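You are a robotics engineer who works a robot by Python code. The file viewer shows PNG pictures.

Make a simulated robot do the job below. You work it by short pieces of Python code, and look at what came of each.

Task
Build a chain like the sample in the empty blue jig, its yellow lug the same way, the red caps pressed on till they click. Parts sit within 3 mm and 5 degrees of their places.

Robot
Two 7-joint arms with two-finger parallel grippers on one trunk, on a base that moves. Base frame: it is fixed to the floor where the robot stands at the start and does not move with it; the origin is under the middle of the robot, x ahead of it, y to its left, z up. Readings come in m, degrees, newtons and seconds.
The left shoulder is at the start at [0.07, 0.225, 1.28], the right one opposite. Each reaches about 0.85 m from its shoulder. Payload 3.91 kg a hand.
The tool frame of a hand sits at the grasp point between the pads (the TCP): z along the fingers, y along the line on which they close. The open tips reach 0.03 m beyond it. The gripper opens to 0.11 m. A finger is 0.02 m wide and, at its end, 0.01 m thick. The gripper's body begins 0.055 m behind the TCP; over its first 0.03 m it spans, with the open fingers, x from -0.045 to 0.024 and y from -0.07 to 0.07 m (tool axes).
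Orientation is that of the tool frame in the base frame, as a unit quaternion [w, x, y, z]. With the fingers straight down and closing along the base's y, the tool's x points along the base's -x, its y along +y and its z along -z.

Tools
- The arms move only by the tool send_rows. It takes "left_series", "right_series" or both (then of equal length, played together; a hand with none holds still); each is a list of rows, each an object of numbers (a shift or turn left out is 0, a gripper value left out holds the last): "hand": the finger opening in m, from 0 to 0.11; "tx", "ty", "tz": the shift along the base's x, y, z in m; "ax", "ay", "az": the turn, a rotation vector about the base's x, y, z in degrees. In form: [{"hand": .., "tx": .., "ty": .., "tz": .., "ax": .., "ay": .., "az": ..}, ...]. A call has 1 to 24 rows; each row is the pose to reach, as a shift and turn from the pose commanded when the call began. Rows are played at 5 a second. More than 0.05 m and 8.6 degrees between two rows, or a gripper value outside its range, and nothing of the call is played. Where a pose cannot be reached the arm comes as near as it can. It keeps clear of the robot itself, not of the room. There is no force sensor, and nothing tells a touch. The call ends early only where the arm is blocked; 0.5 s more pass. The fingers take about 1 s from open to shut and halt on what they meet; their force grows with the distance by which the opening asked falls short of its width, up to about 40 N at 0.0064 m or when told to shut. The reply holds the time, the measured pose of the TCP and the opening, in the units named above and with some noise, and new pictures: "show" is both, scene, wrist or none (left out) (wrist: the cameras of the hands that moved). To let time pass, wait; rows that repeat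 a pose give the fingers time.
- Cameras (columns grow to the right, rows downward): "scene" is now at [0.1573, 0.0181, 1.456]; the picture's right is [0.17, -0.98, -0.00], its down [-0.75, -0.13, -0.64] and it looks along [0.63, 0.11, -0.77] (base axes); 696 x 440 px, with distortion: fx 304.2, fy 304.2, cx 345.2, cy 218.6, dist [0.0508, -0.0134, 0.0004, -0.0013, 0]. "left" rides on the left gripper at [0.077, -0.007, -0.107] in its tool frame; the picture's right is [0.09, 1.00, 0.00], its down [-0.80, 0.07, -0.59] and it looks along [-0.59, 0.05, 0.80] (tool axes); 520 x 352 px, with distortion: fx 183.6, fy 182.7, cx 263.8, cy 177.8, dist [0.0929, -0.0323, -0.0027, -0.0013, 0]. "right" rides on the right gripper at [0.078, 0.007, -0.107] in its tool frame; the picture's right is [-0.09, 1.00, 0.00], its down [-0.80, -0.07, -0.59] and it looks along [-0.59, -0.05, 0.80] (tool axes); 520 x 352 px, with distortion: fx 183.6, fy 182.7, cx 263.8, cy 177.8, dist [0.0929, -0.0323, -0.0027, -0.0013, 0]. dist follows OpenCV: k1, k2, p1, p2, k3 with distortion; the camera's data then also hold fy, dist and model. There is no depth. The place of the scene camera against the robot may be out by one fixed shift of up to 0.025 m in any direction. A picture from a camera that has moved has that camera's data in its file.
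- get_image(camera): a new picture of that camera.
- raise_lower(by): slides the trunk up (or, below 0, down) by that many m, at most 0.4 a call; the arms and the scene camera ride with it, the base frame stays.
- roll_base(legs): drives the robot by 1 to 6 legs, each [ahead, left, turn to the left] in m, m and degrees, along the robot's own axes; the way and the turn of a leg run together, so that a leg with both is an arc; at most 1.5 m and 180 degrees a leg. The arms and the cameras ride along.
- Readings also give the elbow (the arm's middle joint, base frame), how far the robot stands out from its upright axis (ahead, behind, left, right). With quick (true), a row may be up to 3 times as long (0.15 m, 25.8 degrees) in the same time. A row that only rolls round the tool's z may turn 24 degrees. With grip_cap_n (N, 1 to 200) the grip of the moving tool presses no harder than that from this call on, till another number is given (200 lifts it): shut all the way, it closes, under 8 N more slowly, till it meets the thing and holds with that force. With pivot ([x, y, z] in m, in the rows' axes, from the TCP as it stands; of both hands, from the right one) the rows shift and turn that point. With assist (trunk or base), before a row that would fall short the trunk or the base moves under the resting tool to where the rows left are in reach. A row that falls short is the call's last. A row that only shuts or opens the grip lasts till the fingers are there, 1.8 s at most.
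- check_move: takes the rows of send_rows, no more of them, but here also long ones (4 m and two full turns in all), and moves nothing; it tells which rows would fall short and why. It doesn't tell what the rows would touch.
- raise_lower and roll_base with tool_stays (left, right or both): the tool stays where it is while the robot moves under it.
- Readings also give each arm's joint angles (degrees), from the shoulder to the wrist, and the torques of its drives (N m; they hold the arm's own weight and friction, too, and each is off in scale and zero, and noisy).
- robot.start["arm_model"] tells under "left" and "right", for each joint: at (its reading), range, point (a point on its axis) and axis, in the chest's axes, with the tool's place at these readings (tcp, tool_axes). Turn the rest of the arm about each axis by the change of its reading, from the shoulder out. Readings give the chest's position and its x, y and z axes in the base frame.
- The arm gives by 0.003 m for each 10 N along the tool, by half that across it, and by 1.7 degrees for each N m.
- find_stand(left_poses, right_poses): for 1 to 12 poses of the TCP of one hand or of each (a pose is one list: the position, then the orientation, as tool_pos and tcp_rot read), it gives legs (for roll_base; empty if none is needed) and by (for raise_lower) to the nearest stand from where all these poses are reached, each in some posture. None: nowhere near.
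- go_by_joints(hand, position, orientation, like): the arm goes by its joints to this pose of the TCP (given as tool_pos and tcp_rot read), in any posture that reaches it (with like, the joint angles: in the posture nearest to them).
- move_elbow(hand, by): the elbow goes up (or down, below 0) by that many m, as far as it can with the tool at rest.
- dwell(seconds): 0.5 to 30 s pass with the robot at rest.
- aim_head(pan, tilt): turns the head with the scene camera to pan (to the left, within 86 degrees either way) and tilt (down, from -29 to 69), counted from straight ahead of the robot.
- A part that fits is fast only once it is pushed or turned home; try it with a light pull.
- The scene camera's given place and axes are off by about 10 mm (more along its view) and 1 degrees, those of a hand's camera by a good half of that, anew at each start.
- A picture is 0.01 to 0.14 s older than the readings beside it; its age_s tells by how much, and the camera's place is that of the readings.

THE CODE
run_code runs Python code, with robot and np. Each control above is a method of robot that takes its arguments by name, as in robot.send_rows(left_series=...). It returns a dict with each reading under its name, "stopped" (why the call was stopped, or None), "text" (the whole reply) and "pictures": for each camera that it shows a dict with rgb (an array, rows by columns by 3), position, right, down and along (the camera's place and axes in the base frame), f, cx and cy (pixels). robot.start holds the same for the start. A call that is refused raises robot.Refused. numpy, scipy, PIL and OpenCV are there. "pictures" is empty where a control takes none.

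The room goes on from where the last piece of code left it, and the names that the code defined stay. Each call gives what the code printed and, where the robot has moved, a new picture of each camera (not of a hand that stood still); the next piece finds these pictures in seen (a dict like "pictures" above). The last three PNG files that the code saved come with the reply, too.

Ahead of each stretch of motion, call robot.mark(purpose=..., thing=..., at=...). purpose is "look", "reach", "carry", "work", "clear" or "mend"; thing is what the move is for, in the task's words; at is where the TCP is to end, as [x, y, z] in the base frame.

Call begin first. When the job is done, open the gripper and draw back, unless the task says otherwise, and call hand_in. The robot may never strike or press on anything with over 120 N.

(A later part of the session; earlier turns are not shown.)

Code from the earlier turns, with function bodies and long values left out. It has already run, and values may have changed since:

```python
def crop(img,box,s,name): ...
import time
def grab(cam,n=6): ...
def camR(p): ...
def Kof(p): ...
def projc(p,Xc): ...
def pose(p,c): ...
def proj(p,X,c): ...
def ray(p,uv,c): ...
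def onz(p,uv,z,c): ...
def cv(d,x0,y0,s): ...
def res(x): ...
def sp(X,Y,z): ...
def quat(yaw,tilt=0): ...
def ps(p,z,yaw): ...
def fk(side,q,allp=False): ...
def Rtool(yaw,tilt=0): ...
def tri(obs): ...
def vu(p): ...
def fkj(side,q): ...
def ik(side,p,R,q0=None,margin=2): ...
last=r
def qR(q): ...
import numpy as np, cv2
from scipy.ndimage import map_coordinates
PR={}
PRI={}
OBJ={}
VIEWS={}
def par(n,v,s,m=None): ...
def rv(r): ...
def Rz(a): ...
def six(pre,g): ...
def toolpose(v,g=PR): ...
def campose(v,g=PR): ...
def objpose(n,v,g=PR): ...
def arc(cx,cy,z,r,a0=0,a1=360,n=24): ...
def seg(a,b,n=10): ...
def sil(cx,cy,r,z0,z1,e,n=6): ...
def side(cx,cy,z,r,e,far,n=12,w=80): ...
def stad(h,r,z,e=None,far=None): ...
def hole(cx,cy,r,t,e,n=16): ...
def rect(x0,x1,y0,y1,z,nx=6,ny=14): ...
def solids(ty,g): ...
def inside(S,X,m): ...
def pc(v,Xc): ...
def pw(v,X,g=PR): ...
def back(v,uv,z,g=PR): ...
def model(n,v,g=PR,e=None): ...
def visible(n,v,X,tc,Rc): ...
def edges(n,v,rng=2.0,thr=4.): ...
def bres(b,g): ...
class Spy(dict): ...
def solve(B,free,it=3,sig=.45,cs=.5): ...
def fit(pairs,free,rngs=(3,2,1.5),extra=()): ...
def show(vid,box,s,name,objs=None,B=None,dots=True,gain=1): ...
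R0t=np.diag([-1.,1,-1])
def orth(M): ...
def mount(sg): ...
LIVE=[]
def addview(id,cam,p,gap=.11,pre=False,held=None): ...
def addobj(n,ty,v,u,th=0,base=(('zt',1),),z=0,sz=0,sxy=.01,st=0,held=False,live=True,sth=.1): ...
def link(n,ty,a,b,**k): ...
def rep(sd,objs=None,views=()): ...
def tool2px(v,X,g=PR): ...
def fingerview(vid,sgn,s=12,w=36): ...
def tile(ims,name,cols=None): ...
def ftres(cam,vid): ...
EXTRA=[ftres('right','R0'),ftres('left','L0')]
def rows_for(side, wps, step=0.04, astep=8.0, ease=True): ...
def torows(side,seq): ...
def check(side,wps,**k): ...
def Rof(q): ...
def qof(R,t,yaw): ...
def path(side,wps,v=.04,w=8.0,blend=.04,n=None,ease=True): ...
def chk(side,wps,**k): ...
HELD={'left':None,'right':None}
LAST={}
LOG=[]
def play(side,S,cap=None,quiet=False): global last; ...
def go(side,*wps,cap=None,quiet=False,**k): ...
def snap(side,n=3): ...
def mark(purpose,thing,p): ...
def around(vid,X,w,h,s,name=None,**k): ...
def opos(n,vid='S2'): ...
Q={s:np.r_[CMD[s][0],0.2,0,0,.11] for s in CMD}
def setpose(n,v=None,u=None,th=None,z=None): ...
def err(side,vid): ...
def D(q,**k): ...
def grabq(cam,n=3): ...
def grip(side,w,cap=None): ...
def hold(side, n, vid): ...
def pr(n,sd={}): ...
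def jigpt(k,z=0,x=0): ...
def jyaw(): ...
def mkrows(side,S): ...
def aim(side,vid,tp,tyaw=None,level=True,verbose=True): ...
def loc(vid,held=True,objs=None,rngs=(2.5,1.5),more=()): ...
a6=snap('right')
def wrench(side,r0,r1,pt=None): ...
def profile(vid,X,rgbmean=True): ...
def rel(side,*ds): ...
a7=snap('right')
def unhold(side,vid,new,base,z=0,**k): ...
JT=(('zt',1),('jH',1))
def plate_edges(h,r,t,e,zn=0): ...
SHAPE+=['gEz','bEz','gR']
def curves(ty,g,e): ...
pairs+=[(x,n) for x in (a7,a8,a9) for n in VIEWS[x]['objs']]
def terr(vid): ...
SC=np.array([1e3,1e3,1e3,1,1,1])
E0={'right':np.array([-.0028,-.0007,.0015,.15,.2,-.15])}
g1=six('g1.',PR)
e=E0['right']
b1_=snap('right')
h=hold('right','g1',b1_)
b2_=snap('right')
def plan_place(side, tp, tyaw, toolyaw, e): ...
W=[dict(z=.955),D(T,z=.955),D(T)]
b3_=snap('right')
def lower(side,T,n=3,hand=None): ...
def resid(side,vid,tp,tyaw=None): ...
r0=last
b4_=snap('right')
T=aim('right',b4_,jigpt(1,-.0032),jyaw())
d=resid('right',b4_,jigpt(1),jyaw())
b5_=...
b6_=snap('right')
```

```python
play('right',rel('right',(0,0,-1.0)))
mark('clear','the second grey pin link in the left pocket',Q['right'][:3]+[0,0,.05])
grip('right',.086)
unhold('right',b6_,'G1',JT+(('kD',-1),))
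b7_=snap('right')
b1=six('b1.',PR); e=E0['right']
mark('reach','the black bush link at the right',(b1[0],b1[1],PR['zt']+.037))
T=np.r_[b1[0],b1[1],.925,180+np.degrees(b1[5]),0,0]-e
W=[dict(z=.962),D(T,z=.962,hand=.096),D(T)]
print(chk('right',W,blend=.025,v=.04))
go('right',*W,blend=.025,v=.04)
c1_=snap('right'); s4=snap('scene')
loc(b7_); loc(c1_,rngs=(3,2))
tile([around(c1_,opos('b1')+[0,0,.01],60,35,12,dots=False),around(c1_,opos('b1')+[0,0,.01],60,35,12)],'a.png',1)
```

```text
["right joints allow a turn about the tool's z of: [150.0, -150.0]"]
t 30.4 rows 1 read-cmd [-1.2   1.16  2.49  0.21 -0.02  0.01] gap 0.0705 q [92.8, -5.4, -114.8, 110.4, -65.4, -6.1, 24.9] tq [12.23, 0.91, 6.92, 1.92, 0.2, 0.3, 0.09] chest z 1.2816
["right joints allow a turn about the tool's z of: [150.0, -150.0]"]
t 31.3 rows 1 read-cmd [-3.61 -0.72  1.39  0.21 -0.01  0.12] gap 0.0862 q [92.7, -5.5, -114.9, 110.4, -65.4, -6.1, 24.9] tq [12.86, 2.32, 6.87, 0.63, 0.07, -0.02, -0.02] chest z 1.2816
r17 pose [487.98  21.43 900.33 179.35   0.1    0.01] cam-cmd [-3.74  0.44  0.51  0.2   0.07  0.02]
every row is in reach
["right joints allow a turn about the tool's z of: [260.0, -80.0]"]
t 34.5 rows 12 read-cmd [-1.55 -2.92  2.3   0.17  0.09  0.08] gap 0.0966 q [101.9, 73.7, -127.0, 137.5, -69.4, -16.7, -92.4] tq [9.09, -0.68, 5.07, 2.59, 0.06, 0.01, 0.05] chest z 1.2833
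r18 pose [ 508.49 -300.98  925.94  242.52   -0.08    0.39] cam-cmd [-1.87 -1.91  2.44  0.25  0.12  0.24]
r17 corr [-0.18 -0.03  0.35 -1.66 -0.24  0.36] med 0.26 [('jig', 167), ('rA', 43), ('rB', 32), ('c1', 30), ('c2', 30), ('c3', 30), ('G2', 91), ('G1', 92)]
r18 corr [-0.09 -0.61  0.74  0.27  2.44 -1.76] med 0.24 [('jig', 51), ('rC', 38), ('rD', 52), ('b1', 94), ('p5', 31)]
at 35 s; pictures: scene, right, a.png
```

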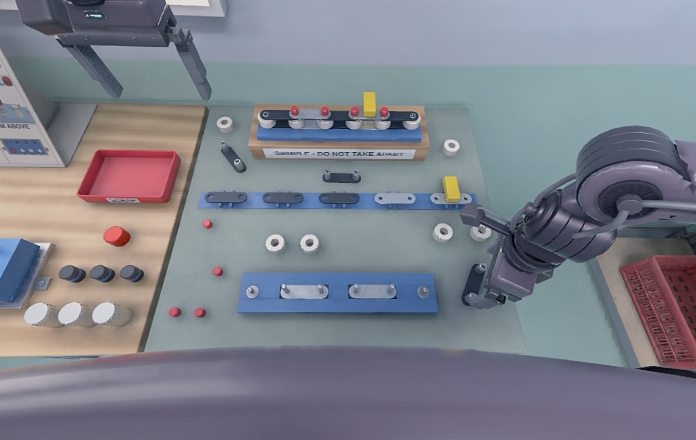

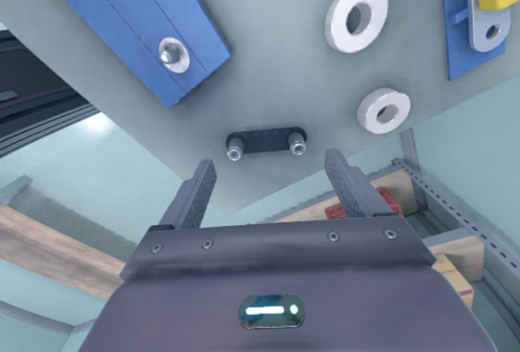

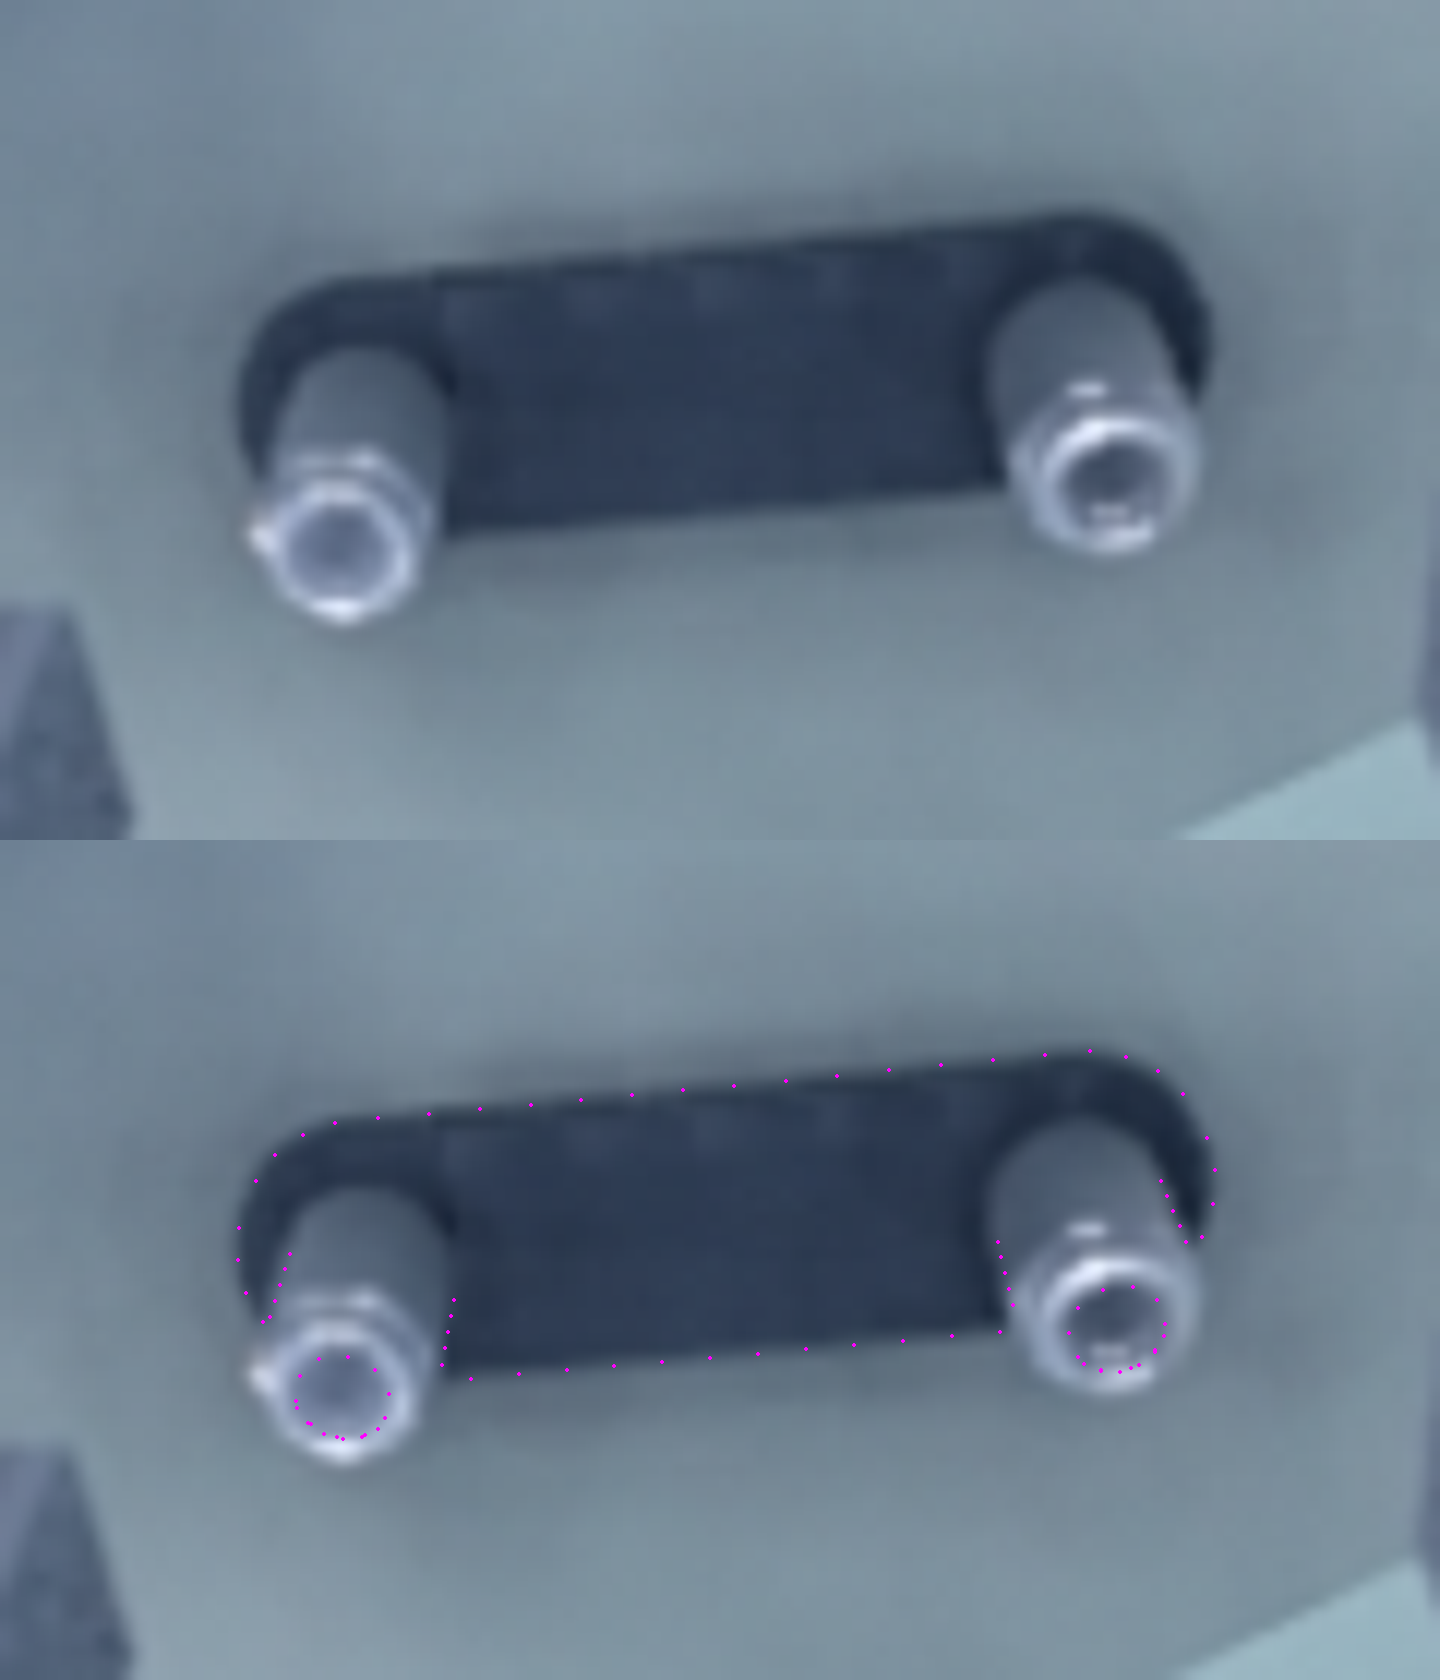

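```python
src3=r'''
def curves(ty,g,e):
    h=g['pitch']/2
    if ty=='roller': return [arc(0,0,g['rH'],g['rRi'],n=20),arc(0,0,g['rH'],g['rR'],n=32)]
    if ty=='cap': return [side(0,0,g['cH'],g['cR'],e,True),side(0,0,0,g['cR'],e,False)]+sil(0,0,g['cR'],0,g['cH'],e,3)
    if ty=='pin':
        L=[plate_edges(h,g['gR'],g['pT'],e,g['gEz'])]
        for y in (h,-h): L+=sil(0,y,g['nR'],g['pT']+.002,g['nH']-.003,e,8)+[side(0,y,g['nH'],g['nRt'],e,True,6,60),side(0,y,g['pT'],g['nR'],e,False,4,60)]
        return L
    if ty=='bush':
        L=[plate_edges(h,g['pR'],g['pT'],e,g['bEz'])]
        for y in (h,-h): L+=sil(0,y,g['bR'],g['pT']+.002,g['bH1']-.002,e,5)+[arc(0,y,g['bH'],g['bRi'],n=12),side(0,y,g['bH'],g['bRn'],e,True,8,70),side(0,y,g['pT'],g['bR'],e,False,8,70)]
        return L
    if ty=='iplate': return [plate_edges(h,g['pR'],g['pT'],e,g['bEz']),hole(0,h,g['iRh'],g['pT'],e),hole(0,-h,g['iRh'],g['pT'],e)]
    if ty in('oplate','lug'): return [plate_edges(h,g['gR'],g['pT'],e,g['gEz']),hole(0,h,g['oRh'],g['pT'],e),hole(0,-h,g['oRh'],g['pT'],e)]
    if ty=='jig':
        W,Lh=g['jW'],g['jL']
        L=[seg((W,-Lh,0),(W,Lh,0),40),seg((-W,-Lh,0),(-W,Lh,0),40),seg((-W,Lh,0),(W,Lh,0),12),seg((-W,-Lh,0),(W,-Lh,0),12)]
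        for y in (2*h,-2*h): L+=rect(-g['kW'],g['kW'],y-g['kL'],y+g['kL'],0)
        for y in (5*h,-5*h): L+=[arc(0,y,g['wH'],g['wR'],n=24)]+sil(0,y,g['nR'],.004,g['jnH']-.003,e,4)+[side(0,y,g['jnH'],g['nRt'],e,True,6,60)]
        s=1 if e[0]>0 else -1
        L+=[seg((s*W,-Lh,-g['jH']),(s*W,Lh,-g['jH']),20)]
        return L
POL={'bush':{3:-1,4:1,5:-1,8:-1,9:1,10:-1},'roller':{0:-1,1:1},'oplate':{1:-1,2:-1},'lug':{1:-1,2:-1}}
POL['bush'][5]=1; POL['bush'][10]=1
def edges(n,v,rng=2.0,thr=4.):
    X,T,Rc,tc,e,cid=model(n,v); Xc=(X-tc)@Rc; ok=Xc[:,2]>.03; ty=OBJ[n]['type']
    p=pc(v,Xc); q=pc(v,(X+T*1e-4-tc)@Rc)-p; sp=np.linalg.norm(q,axis=1); N=np.stack([q[:,1],-q[:,0]],1)/(sp[:,None]+1e-12)
    H,W=v['img'].shape[:2]; ok&=(p[:,0]>4)&(p[:,0]<W-5)&(p[:,1]>4)&(p[:,1]<H-5)&(np.hypot(Xc[:,0],Xc[:,1])<1.45*Xc[:,2])
    if ty=='jig':
        for m in v['objs']:
            if OBJ[m]['type']=='pin':
                R,t=objpose(m,v); ok&=~inside([(-.0315,.0315,.0155,-.007,.01)],(X-t)@R,0)
        if abs(e[0])<PR['jW']+.015: ok&=cid!=cid.max()
    for c in v.get('skip',{}).get(n,()): ok&=cid!=c
    if ok.sum()<6: return None
    ok&=visible(n,v,X,tc,Rc)
    s=np.arange(-rng-.75,rng+.76,.25); Q_=p[:,None]+N[:,None]*s[None,:,None]; Tn=np.stack([-N[:,1],N[:,0]],1)
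    I=sum(np.stack([map_coordinates(v['img'][...,c],[Q_[...,1]+k*Tn[:,1:2],Q_[...,0]+k*Tn[:,0:1]],order=3,prefilter=False,mode='nearest') for c in range(3)],-1) for k in (-.6,0,.6))/3
    dI=I[:,4:]-I[:,:-4]; G=np.linalg.norm(dI,axis=2)/np.sqrt(3); s2=s[2:-2]
    pol=np.array([POL.get(ty,{}).get(c,0) for c in cid]); G=G*(dI.sum(2)*pol[:,None]>=0)
    loc_=(G[:,1:-1]>=G[:,:-2])&(G[:,1:-1]>=G[:,2:]); sc=G[:,1:-1]*loc_*np.exp(-.5*(s2[1:-1]/(rng*.8))**2)
    j=sc.argmax(1)+1; i=np.arange(len(p)); a,b,c=G[i,j-1],G[i,j],G[i,j+1]
    off=s2[j]+.25*np.clip(.5*(a-c)/np.minimum(a-2*b+c,-1e-9),-1,1); ok&=(sc.max(1)>0)&(b>thr)
    if ok.sum()<5: return None
    w=np.clip(b/20,.15,1)*(.4 if v['cam']=='scene' else 1)
    return dict(n=n,v=v,e=e,i=np.where(ok)[0],q=(p+N*off[:,None])[ok],N=N[ok],w=w[ok],cid=cid[ok])
'''
open('vis3.py','w').write(src3); exec(src3)
for k,v_,s in (('bRn',.0058,.0003),('bRi',.0042,.0003),('pT',.0035,.001),('bEz',0,.0002),('kD',.003,.001),('gEz',.003,.001),('jnH',.0195,.003),('bH1',.0225,0)): par(k,v_,s)
SHAPE+=['kD']
done={p[0] for p in pairs}
for x in VIEWS:
    if x not in done: pairs+=[(x,n) for n in VIEWS[x]['objs']]
loc(s4,rngs=(2,))
t0=time.time()
sd,med,B=fit(pairs,lambda k:True,rngs=(1.5,1.25),extra=EXTRA); print(med,time.time()-t0); rep(sd,objs=['jig','G1','G2','hg1','hg2','b1'])
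for x,hh,k in ((a6,'hg2',-1),(a7,'hg2',-1),(b5_,'hg1',1),(b6_,'hg1',1)): print(x,((opos(hh,x)-jigpt(k))*1e3).round(2))
tile([around(c1_,opos('b1')+[0,0,.01],60,30,12),around(c1_,jigpt(-2.5),40,30,12)],'a.png',1)
```

```text
s19 corr [ 0.06  0.23 -0.    0.2  -0.42  0.23] med 0.16 [('jig', 214), ('rA', 52), ('rB', 52), ('rC', 52), ('rD', 47), ('rE', 52), ('rF', 52), ('c1', 30), ('c2', 30), ('c3', 30), ('c4', 30), ('b1', 116), ('b2', 117), ('b3', 123), ('p1', 84), ('p2', 83), ('p3', 84), ('p4', 84), ('p5', 77), ('G2', 101), ('G1', 100)]
0.1540569420069822 14.035777807235718
zt=849.77(0.46) pitch=63.03(0.05) rH=17.43(0.09) rR=17.99(0.02) rRi=7.85(0.01) cH=11.41(0.08) cR=7.68(0.03) pR=12.22(0.03) pT=3.32(0.10) nR=3.95(0.01) nRt=2.82(0.05) nH=44.33(0.14) bR=7.31(0.04) bH1=22.50(0.00) bH=27.25(0.11) bRi=3.92(0.04) bRn=6.21(0.08) iRh=6.45(0.05) oRh=4.11(0.03) jW=35.86(0.03) jL=179.95(0.14) jH=12.84(0.07) kW=13.21(0.04) kL=44.69(0.05) wH=0.52(0.06) wR=10.92(0.02) jnH=18.10(0.09) rackH=11.67(0.09) gEz=3.29(0.12) bEz=-0.33(0.10) gR=12.43(0.02) kD=2.76(0.14)
left [ 2.39 -2.22 -2.35 -1.02  3.24 -5.84] [0.26 0.35 0.52 1.36 1.22 1.13]
right [-3.35 -6.52 -8.02 -3.12 -4.82  7.15] [0.12 0.26 0.37 0.54 0.49 0.58]
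scene [ 7.07  4.56  6.43 -6.03 16.36 -0.47] [0.52 0.52 0.55 0.84 0.9  0.84]
odo [np.float64(-0.16), np.float64(0.42), np.float64(0.4)]
jig [489.78 -41.24   0.  ] [ 0.    0.   -0.05] 0.18 0.14
G1 [489.66  21.47   0.  ] [ 0.    0.   -0.76] 0.21 0.18
G2 [ 490.13 -104.82    0.  ] [ 0.    0.   -0.22] 0.18 0.15
hg1 [  0.02  -0.31 -41.84] [  -0.06   -0.56 -179.51] 0.19 0.14
hg2 [ -2.4   -0.14 -41.79] [ 0.05  0.28 -0.23] 0.19 0.14
b1 [ 507.6  -299.32    0.  ] [ 0.    0.   62.28] 0.2 0.21
r7 [-0.08  0.88 -0.44]
r8 [ 0.28 -0.81 -3.11]
r15 [ 0.17 -0.11 -0.13]
r16 [-0.29 -0.02 -2.07]
at 35 s; pictures: a.png
```

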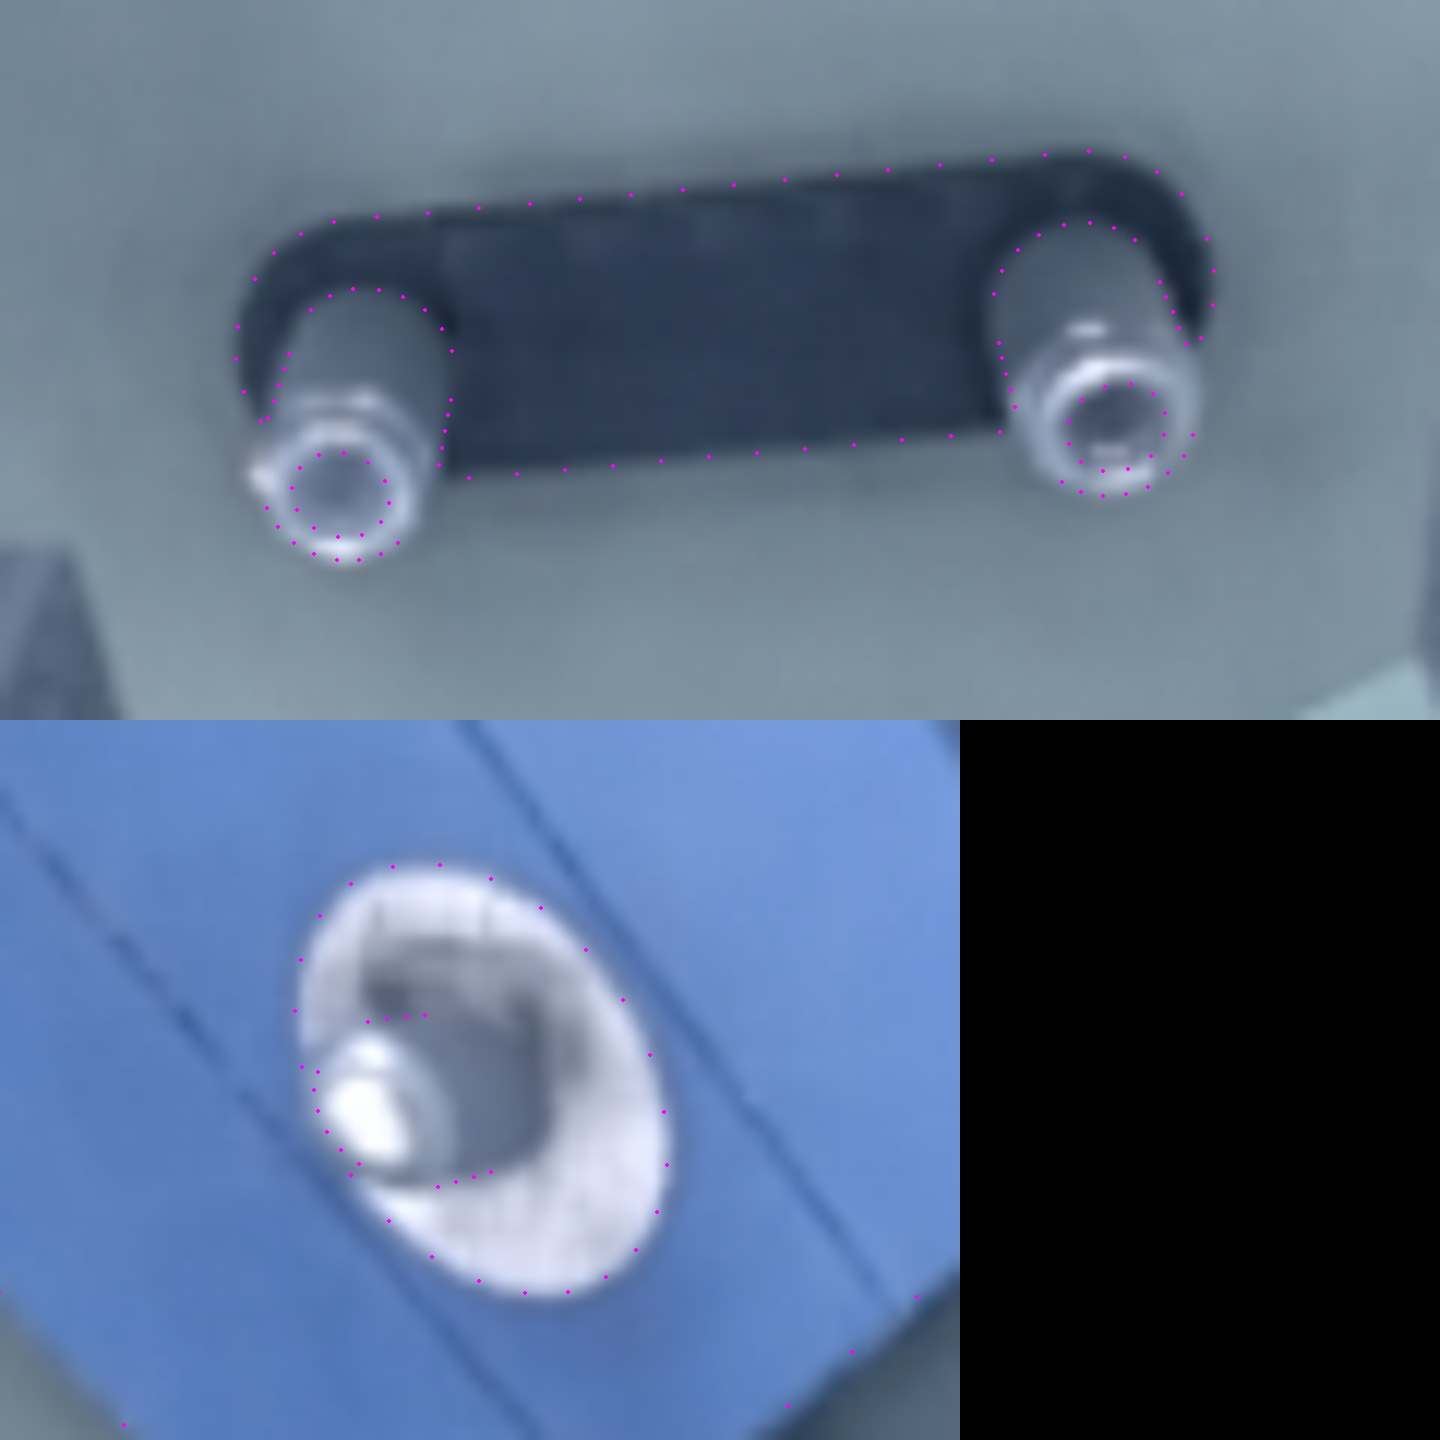

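```python
def down_grip(side,n,tcpz,yaw,hov,cap=25,off=(0,0),v=.02,gz=None):
    t=opos(n); e=E0[side].copy(); eh=terr(hov); e[:2]=.5*(e[:2]+eh[:2]); e[3]=eh[3]
    T=np.r_[t[0]+off[0],t[1]+off[1],tcpz,yaw,0,0]-e
    go(side,D(T,z=T[2]+.6*(Q[side][2]-T[2])),D(T),v=v,blend=.008); x=snap(side); loc(x)
    print('err',(terr(x)*SC).round(2)); return x
def take(side,n,x,cap=25):
    grip(side,0,cap=cap)
    h=hold(side,n,x); pr(h); PRI[h+'.2']=(PR[h+'.2'],.0005)
    y=snap(side); loc(y); HV[side]=[y]; return y
HV={}
def pinpos(n,s,z=None):
    R,t=objpose(n,VIEWS['S2']); p=t+R@np.array([0,s*PR['pitch']/2,0])
    if z is not None: p[2]=z
    return p
def between(a,b,z):
    d=a-b; return np.r_[(a+b)[:2]/2,z],np.degrees(np.arctan2(-d[0],d[1]))
ZJ=lambda: PR['zt']+PR['jH']
b1=six('b1.',PR)
x=down_grip('right','b1',PR['zt']+.037,180+np.degrees(b1[5]),c1_)
y=take('right','b1',x)
ZP=ZJ()-PR['kD']+PR['nH']; print('pin top',ZP)
tp,ty=between(pinpos('G2',-1),jigpt(-2.5),ZP+.006); print(tp,ty)
T=plan_place('right',tp,ty,180,E0['right']); print(T)
W=[dict(z=T[2]+.022),D(T,z=T[2]+.022),D(T)]
print(chk('right',W,blend=.02,v=.03))
mark('carry','the black bush link, onto the right end pin and the chain pin',np.r_[tp[:2],ZJ()+.038])
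go('right',*W,blend=.02,v=.03); z1=snap('right'); h=HELD['right']; loc(z1,more=[(y,h)]); HV['right'].append(z1)
T=aim('right',z1,tp,ty)
tile([around(y,opos(h,y),70,35,10),around(z1,opos(h,z1)-[0,0,.01],70,50,10)],'a.png',1)
```

```text
["right joints allow a turn about the tool's z of: [270.0, -80.0]"]
t 35.7 rows 3 read-cmd [-4.65 -0.82  1.93 -0.12 -0.07  0.06] gap 0.0966 q [90.2, 71.8, -123.4, 133.1, -64.1, -22.3, -95.6] tq [9.31, 1.38, 5.05, 3.49, -0.06, 0.01, 0.02] chest z 1.2816
r20 pose [ 507.15 -300.01  887.54  242.01   -0.1     0.24] cam-cmd [-2.8  -2.17  2.27 -0.07  0.1   0.09]
r20 corr [-1.54  0.76 -0.75 -0.66  1.59 -0.1 ] med 0.18 [('jig', 57), ('rC', 29), ('rD', 52), ('b1', 115)]
err [-4.34 -1.41  1.51 -0.08  0.17  0.02]
["right joints allow a turn about the tool's z of: [270.0, -80.0]"]
t 37.0 rows 1 read-cmd [-4.69 -1.02  2.03 -0.21  0.04 -0.17] gap 0.0772 q [90.2, 71.8, -123.3, 132.9, -64.2, -22.0, -95.7] tq [8.02, 0.77, 5.36, 3.62, 0.17, 0.03, 0.06] chest z 1.2817
hb1 [ -0.86   1.68 -37.02] [  -0.17   -0.03 -179.73] sd [0. 0. 0.]
r21 pose [ 506.56 -299.32  887.71  242.06    0.     -0.07] cam-cmd [-3.38 -1.48  2.44 -0.02  0.2  -0.22]
r21 corr [-1.08  0.07 -0.71 -1.02  0.45 -1.7 ] med 0.2 [('jig', 59), ('rC', 30), ('rD', 52), ('hb1', 108)]
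hb1 [ -1.08  -0.23 -37.53] [  -0.22   -0.25 -180.03] sd [0.15 0.09 0.24]
pin top 0.9041741037042458
[ 0.4898 -0.1676  0.9102] -0.334752865080891
[  0.4914  -0.167    0.9462 179.5477  -0.4544   0.3672]
every row is in reach
["right joints allow a turn about the tool's z of: [160.0, -180.0]"]
t 39.8 rows 12 read-cmd [-3.54 -1.11  3.1   0.14  0.04  0.03] gap 0.0772 q [98.5, 36.6, -116.9, 140.2, -70.9, -12.5, 10.5] tq [12.25, 1.22, 5.41, 2.04, 0.06, -0.1, 0.02] chest z 1.2811
r22 pose [ 488.04 -168.97  948.14  179.73   -0.39    0.36] cam-cmd [-3.34 -2.01  1.94  0.18  0.07 -0.01]
r22 corr [-0.2   0.42 -0.16 -0.84  1.56 -0.68] med 0.19 [('jig', 169), ('rB', 41), ('G2', 80), ('G1', 97), ('hb1', 100)]
hb1 [ -1.06  -0.25 -37.53] [  -0.19   -0.34 -180.03] sd [0.12 0.07 0.19]
part - target: mm [-0.73 -1.    0.28] yaw -0.0 tilt [-0.22  0.04] | tool-cmd [-3.54 -1.59  1.78  0.14  0.15  0.04]
at 40 s; pictures: scene, right, a.png
```

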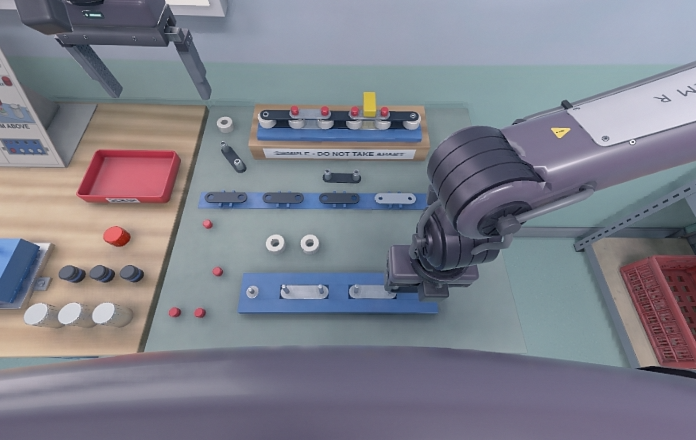

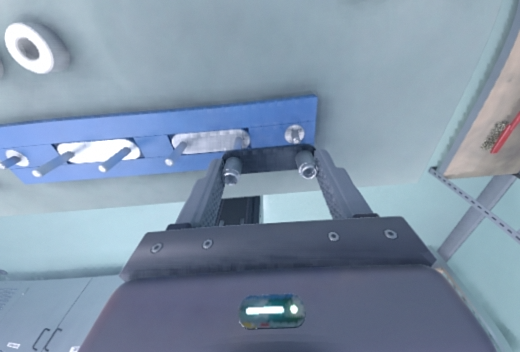

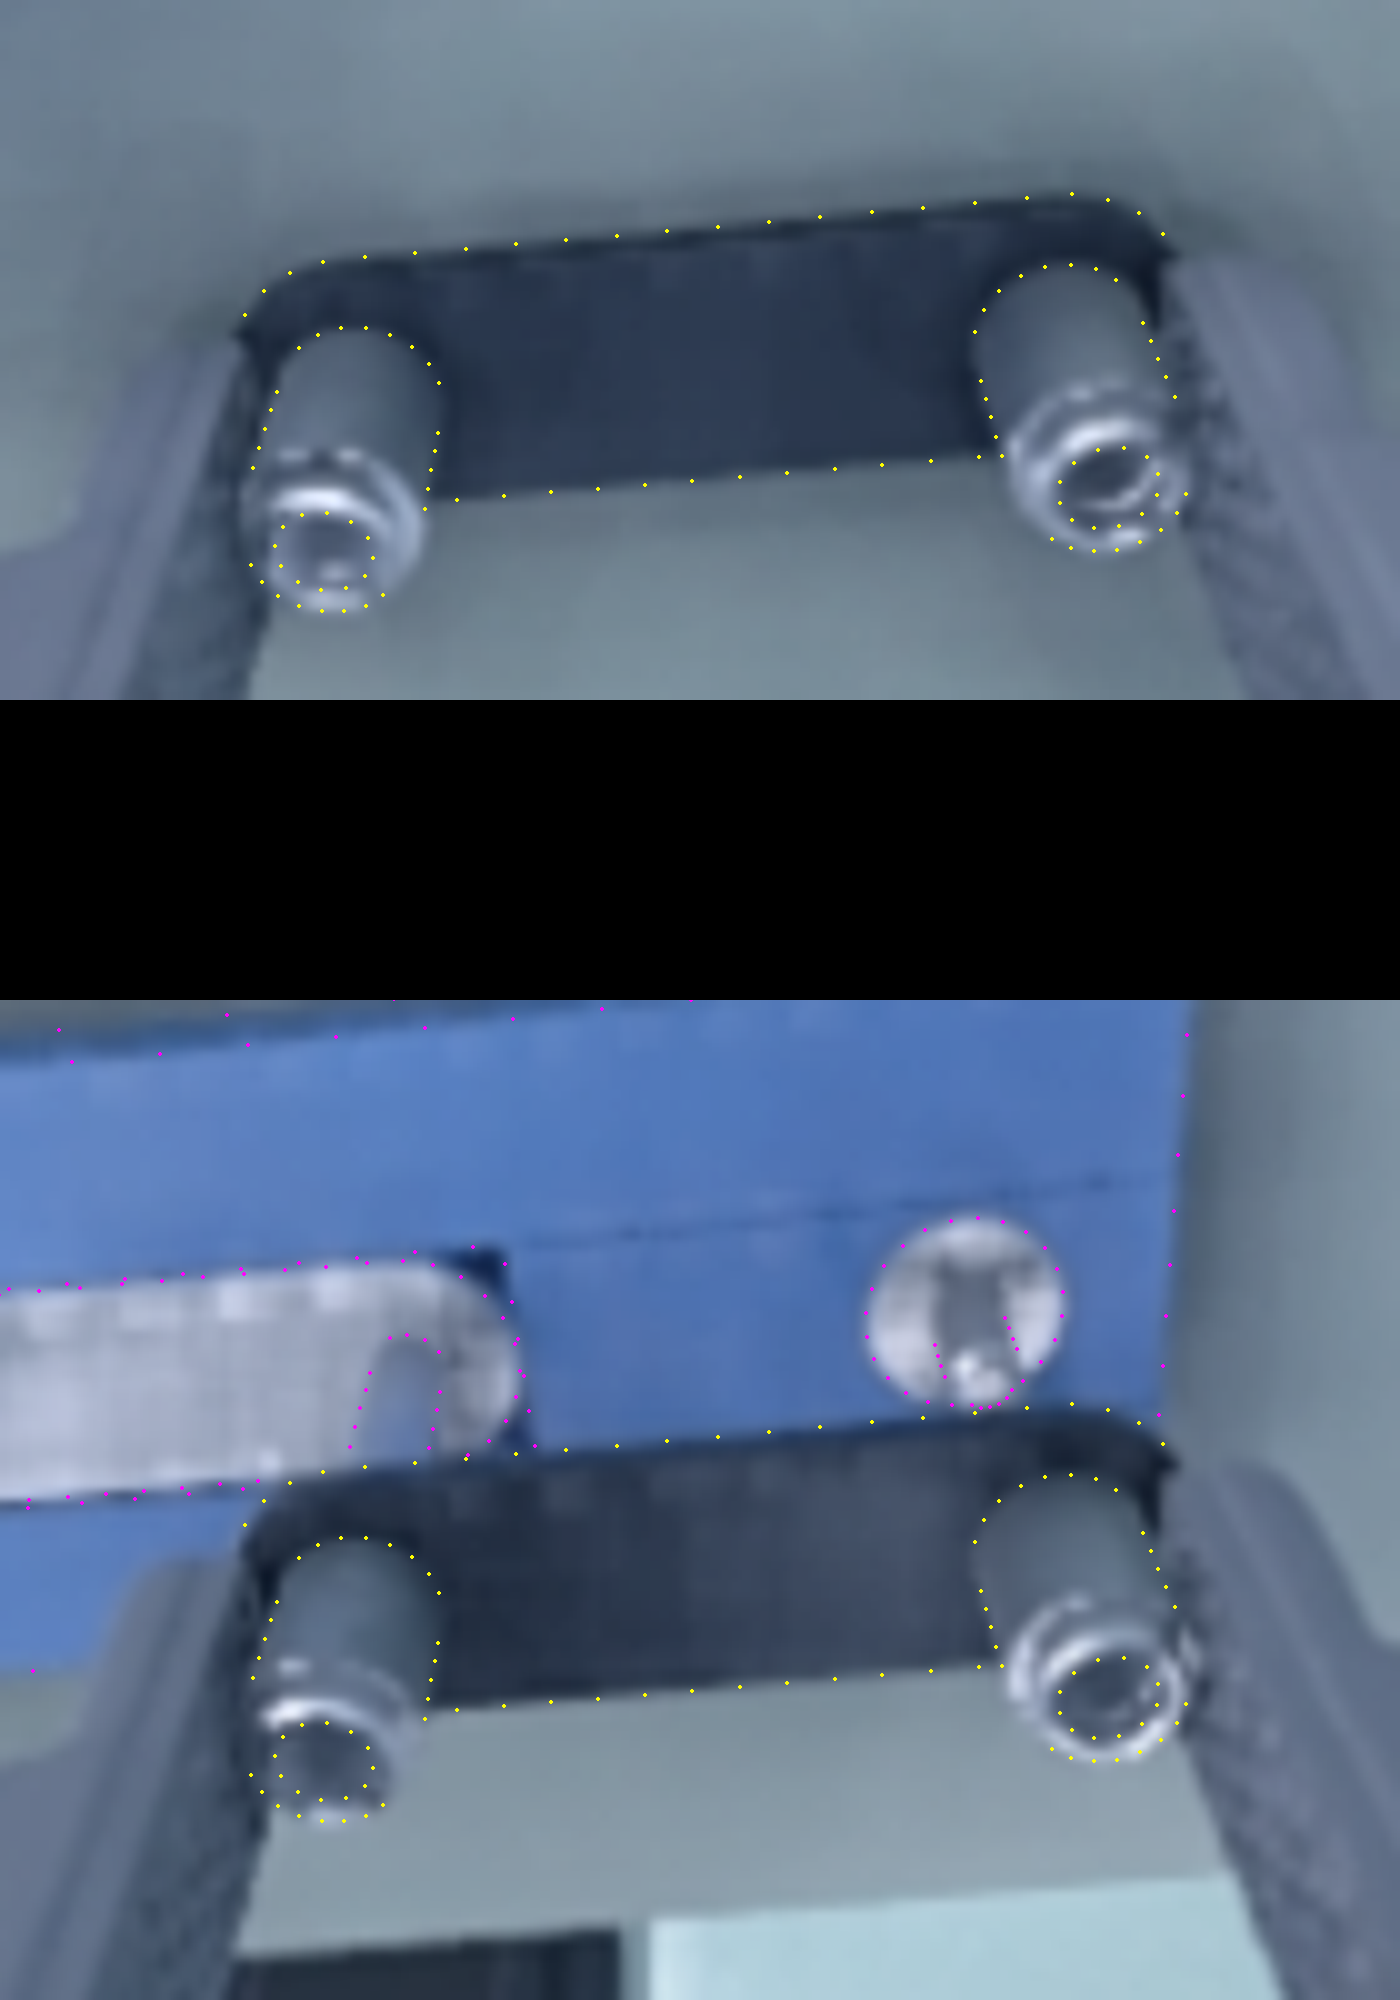

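```python
def stage(side,tp,ty,n=3,level=True,ref=None):
    h=HELD[side]; T=aim(side,HV[side][-1],tp,ty,level=level,verbose=False); r0=ref or LAST[side]
    lower(side,T,n); F=wrench(side,r0,last)[0]
    x=snap(side); loc(x,more=[(k,h) for k in HV[side][-3:]]); HV[side].append(x); aim(side,x,tp,ty); d=resid(side,x,tp,ty); print('F',F.round(1)); return d,F
ref=last
d,F=stage('right',np.r_[tp[:2],ZP-.004],ty,n=4,ref=ref)
if d[2]<1.5 and F[2]<5:
    d,F=stage('right',np.r_[tp[:2],ZJ()+PR['jnH']-.004],ty,n=4,ref=ref)
    if d[2]<1.5 and F[2]<5:
        d,F=stage('right',np.r_[tp[:2],ZJ()+.0007],ty,n=3,ref=ref)
x=HV['right'][-1]; around(x,opos(h,x),70,45,10,'a.png')
```

```text
["right joints allow a turn about the tool's z of: [160.0, -180.0]"]
t 41.0 rows 4 read-cmd [-2.68 -1.42  2.08  0.03 -0.19 -0.07] gap 0.0772 q [96.9, 36.6, -118.1, 139.0, -69.8, -15.0, 9.1] tq [12.62, 2.01, 5.58, 2.44, 0.1, -0.22, 0.01] chest z 1.2808
r23 pose [ 488.97 -167.58  936.76  179.68   -0.62    0.02] cam-cmd [-3.12 -1.48  0.84  0.13 -0.13 -0.13]
r23 corr [ 0.1   0.08  0.39  0.5  -0.37 -0.24] med 0.18 [('jig', 138), ('rB', 34), ('G2', 66), ('G1', 97), ('hb1', 103)]
hb1 [ -0.98  -0.25 -37.65] [  -0.25   -0.38 -180.02] sd [0.1  0.06 0.16]
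part - target: mm [ 0.64  0.33 -0.65] yaw -0.01 tilt [ 0.26 -0.26] | tool-cmd [-3.02 -1.4   1.24  0.12 -0.15 -0.15]
F [ 0.2  4.4 -2.2]
["right joints allow a turn about the tool's z of: [170.0, -180.0]"]
t 42.1 rows 4 read-cmd [-2.96 -0.97  1.7   0.13  0.06  0.07] gap 0.0772 q [93.5, 35.5, -120.2, 135.8, -68.0, -18.0, 6.7] tq [12.92, 2.05, 5.75, 2.17, 0.08, -0.23, -0.01] chest z 1.2819
r24 pose [ 489.1  -166.96  915.63  179.73   -0.09    0.33] cam-cmd [-2.51 -0.69  2.53  0.17  0.14 -0.07]
r24 corr [-0.28 -0.43 -0.94 -0.95  0.17 -0.12] med 0.19 [('jig', 104), ('rB', 9), ('G2', 63), ('G1', 90), ('hb1', 102)]
hb1 [ -1.    -0.28 -37.57] [  -0.14   -0.47 -179.92] sd [0.09 0.05 0.14]
part - target: mm [0.04 0.21 0.42] yaw 0.13 tilt [-0.25  0.39] | tool-cmd [-2.8  -1.13  1.59  0.16  0.15 -0.02]
F [-0.8  4.1 -2.6]
["right joints allow a turn about the tool's z of: [170.0, -180.0]"]
t 43.1 rows 3 read-cmd [-1.98 -0.77  1.82  0.26  0.09  0.25] gap 0.0772 q [91.5, 35.3, -121.5, 134.3, -66.5, -20.5, 5.1] tq [12.51, 2.19, 6.0, 1.56, 0.17, -0.65, -0.09] chest z 1.282
r25 pose [ 488.84 -166.71  901.25  179.77   -0.31    0.31] cam-cmd [-2.47 -0.08  1.97  0.34  0.31  0.16]
r25 corr [-0.25 -0.76 -0.29  0.02  0.17 -0.67] med 0.2 [('jig', 89), ('G2', 63), ('G1', 84), ('hb1', 97)]
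hb1 [ -1.07  -0.33 -37.39] [   0.1    -0.46 -179.74] sd [0.09 0.05 0.15]
part - target: mm [0.03 0.23 0.26] yaw 0.33 tilt [-0.42  0.16] | tool-cmd [-2.72 -0.84  1.67  0.3   0.32  0.16]
F [-1.7  4.   0.1]
at 43 s; pictures: scene, right, a.png
```

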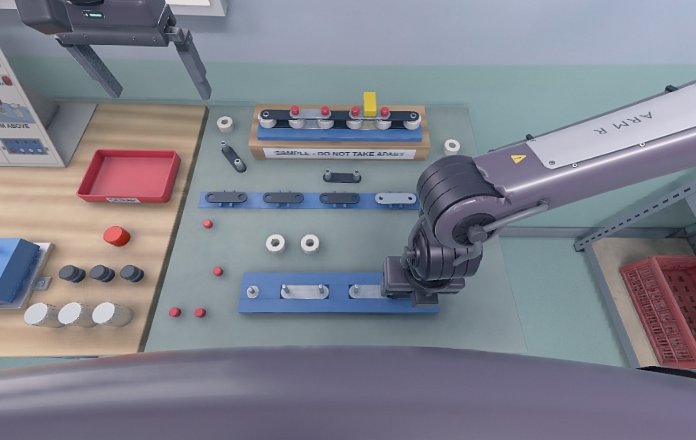

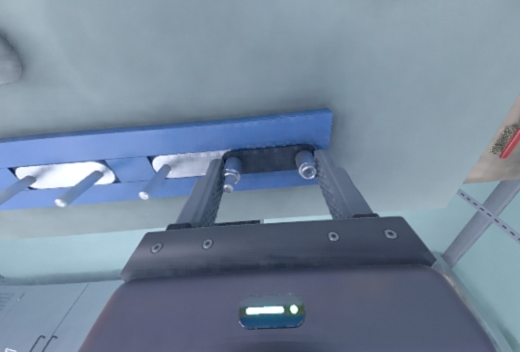

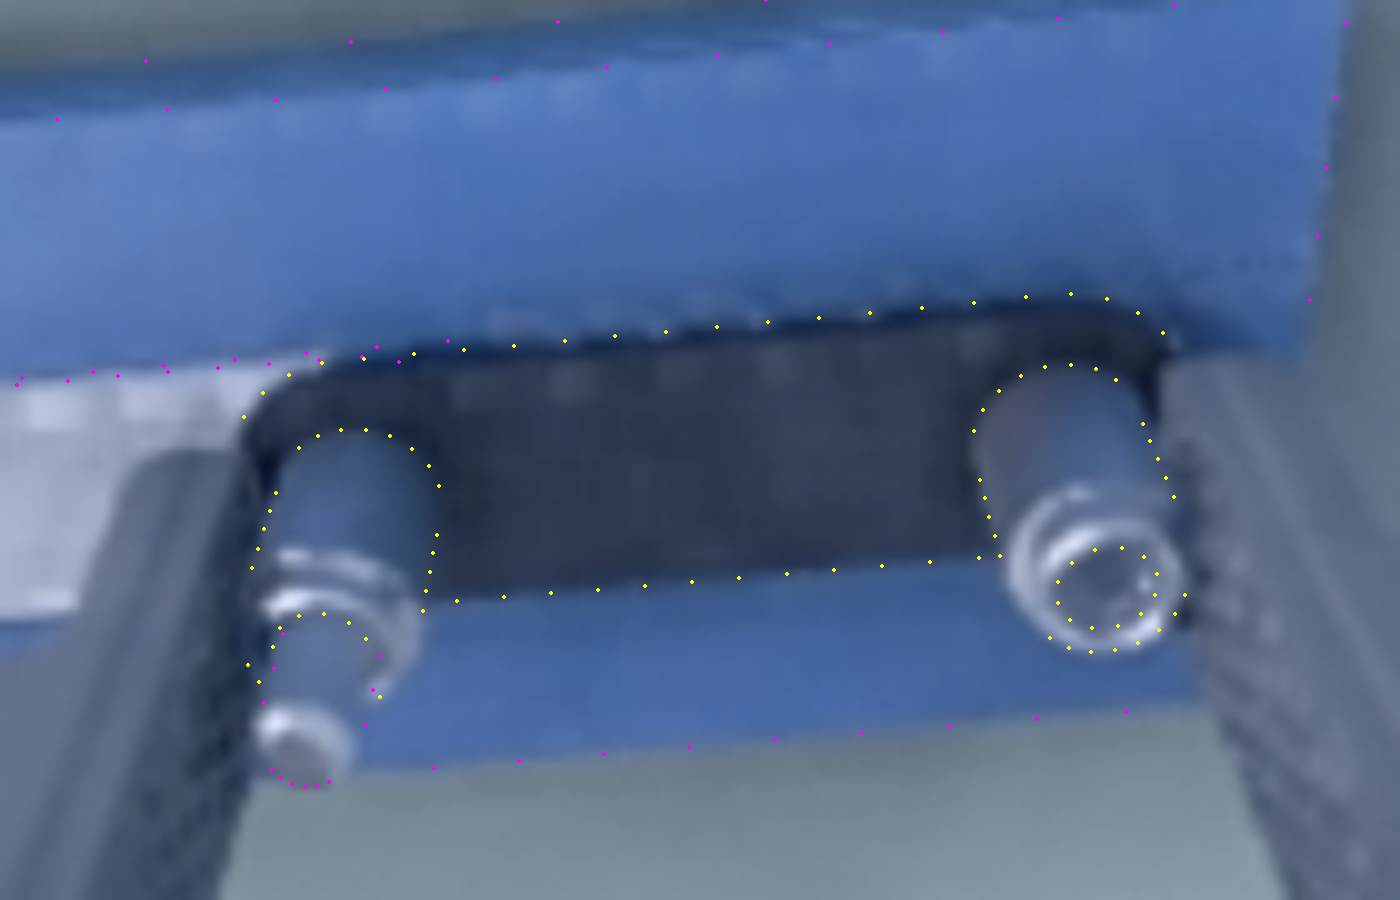

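```python
def letgo(side,new,base,w,thing,up=.05):
    mark('clear',thing,Q[side][:3]+[0,0,up])
    grip(side,w); unhold(side,HV[side][-1],new,base); x=snap(side); return x
def approach(side,n,yaw,hz,hand,thing,gz,zc=.962,v=.04,tilt=0,w=8.0):
    t=opos(n); T=np.r_[t[0],t[1],hz,yaw,tilt,0]-E0[side]
    W=[dict(z=max(zc,Q[side][2]+.01)),D(T,z=zc,hand=hand),D(T)]
    c=chk(side,W,blend=.025,v=v,w=w)
    if not c.startswith('every'): print(c); raise RuntimeError('reach')
    mark('reach',thing,(t[0],t[1],gz)); go(side,*W,blend=.025,v=v,w=w); x=snap(side)
    loc(x,rngs=(3,2),objs=[m for m in LIVE if m!=n]); o=six(n+'.',PR).copy()
    sd,med,B=fit([(x,n)],lambda k:k.startswith(n+'.'),rngs=(3,1.5)); print(n,'moved by',((six(n+'.',PR)-o)*[1e3,1e3,1e3,57,57,57]).round(2),'med',round(med,2),'pts',len(B[0]['i']) if B else 0)
    return x
E0['right']=np.array([-.003,-.001,.0015,.15,.15,0])
BB=JT+(('wH',1),)
x0=letgo('right','B1',BB,.092,'the black bush link at the right end')
x=approach('right','b2',180+np.degrees(PR['b2.5']),.925,.096,'the middle black bush link',PR['zt']+.037)
loc(x0,objs=['jig','G1','G2'])
sd,med,B=fit([(x0,'B1'),(x0,'G2')],lambda k:k.startswith(('B1.','G2.')),rngs=(1.5,)); pr('B1'); pr('G2')
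around(x,opos('b2')+[0,0,.01],70,40,10,'a.png')
```

```text
["right joints allow a turn about the tool's z of: [170.0, -180.0]"]
t 44.1 rows 1 read-cmd [-2.45 -0.56  2.02  0.26 -0.04  0.15] gap 0.0921 q [91.4, 35.4, -121.6, 134.3, -66.4, -20.9, 5.0] tq [11.91, 1.01, 5.12, 3.28, -0.05, -0.17, 0.08] chest z 1.2819
r26 pose [ 488.37 -167.75  900.29  179.63   -0.51    0.21] cam-cmd [-2.95 -1.12  1.02  0.2   0.11  0.05]
["right joints allow a turn about the tool's z of: [200.0, -170.0]"]
t 47.4 rows 11 read-cmd [-2.41 -0.2   1.1   0.17 -0.09 -0.09] gap 0.095 q [93.7, 5.2, -114.8, 71.8, -67.4, 10.6, -20.3] tq [19.63, 1.18, 6.5, -1.73, 0.04, -0.06, -0.02] chest z 1.2819
r27 pose [748.01 -45.59 922.78 178.64  -0.09  -0.03] cam-cmd [-4.76  0.28 -0.72  0.28  0.06 -0.03]
r27 corr [ 0.88 -0.19  0.76  1.24 -1.33 -0.57] med 0.15 [('rD', 41), ('c4', 13), ('b3', 55), ('p1', 83), ('p2', 33), ('p3', 84), ('p4', 38), ('p5', 38)]
b2 moved by [ 0.15 -0.34  0.    0.    0.   -0.2 ] med 0.16 pts 103
r26 corr [ 0.4   0.06 -0.12  0.98 -0.   -0.25] med 0.18 [('jig', 89), ('G1', 85), ('G2', 61)]
B1 [ 489.77 -167.41    0.  ] [ 0.   0.  -0.4] sd [0. 0. 0.]
G2 [ 490.08 -104.53    0.  ] [0.  0.  0.1] sd [0. 0. 0.]
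at 47 s; pictures: scene, right, a.png
```

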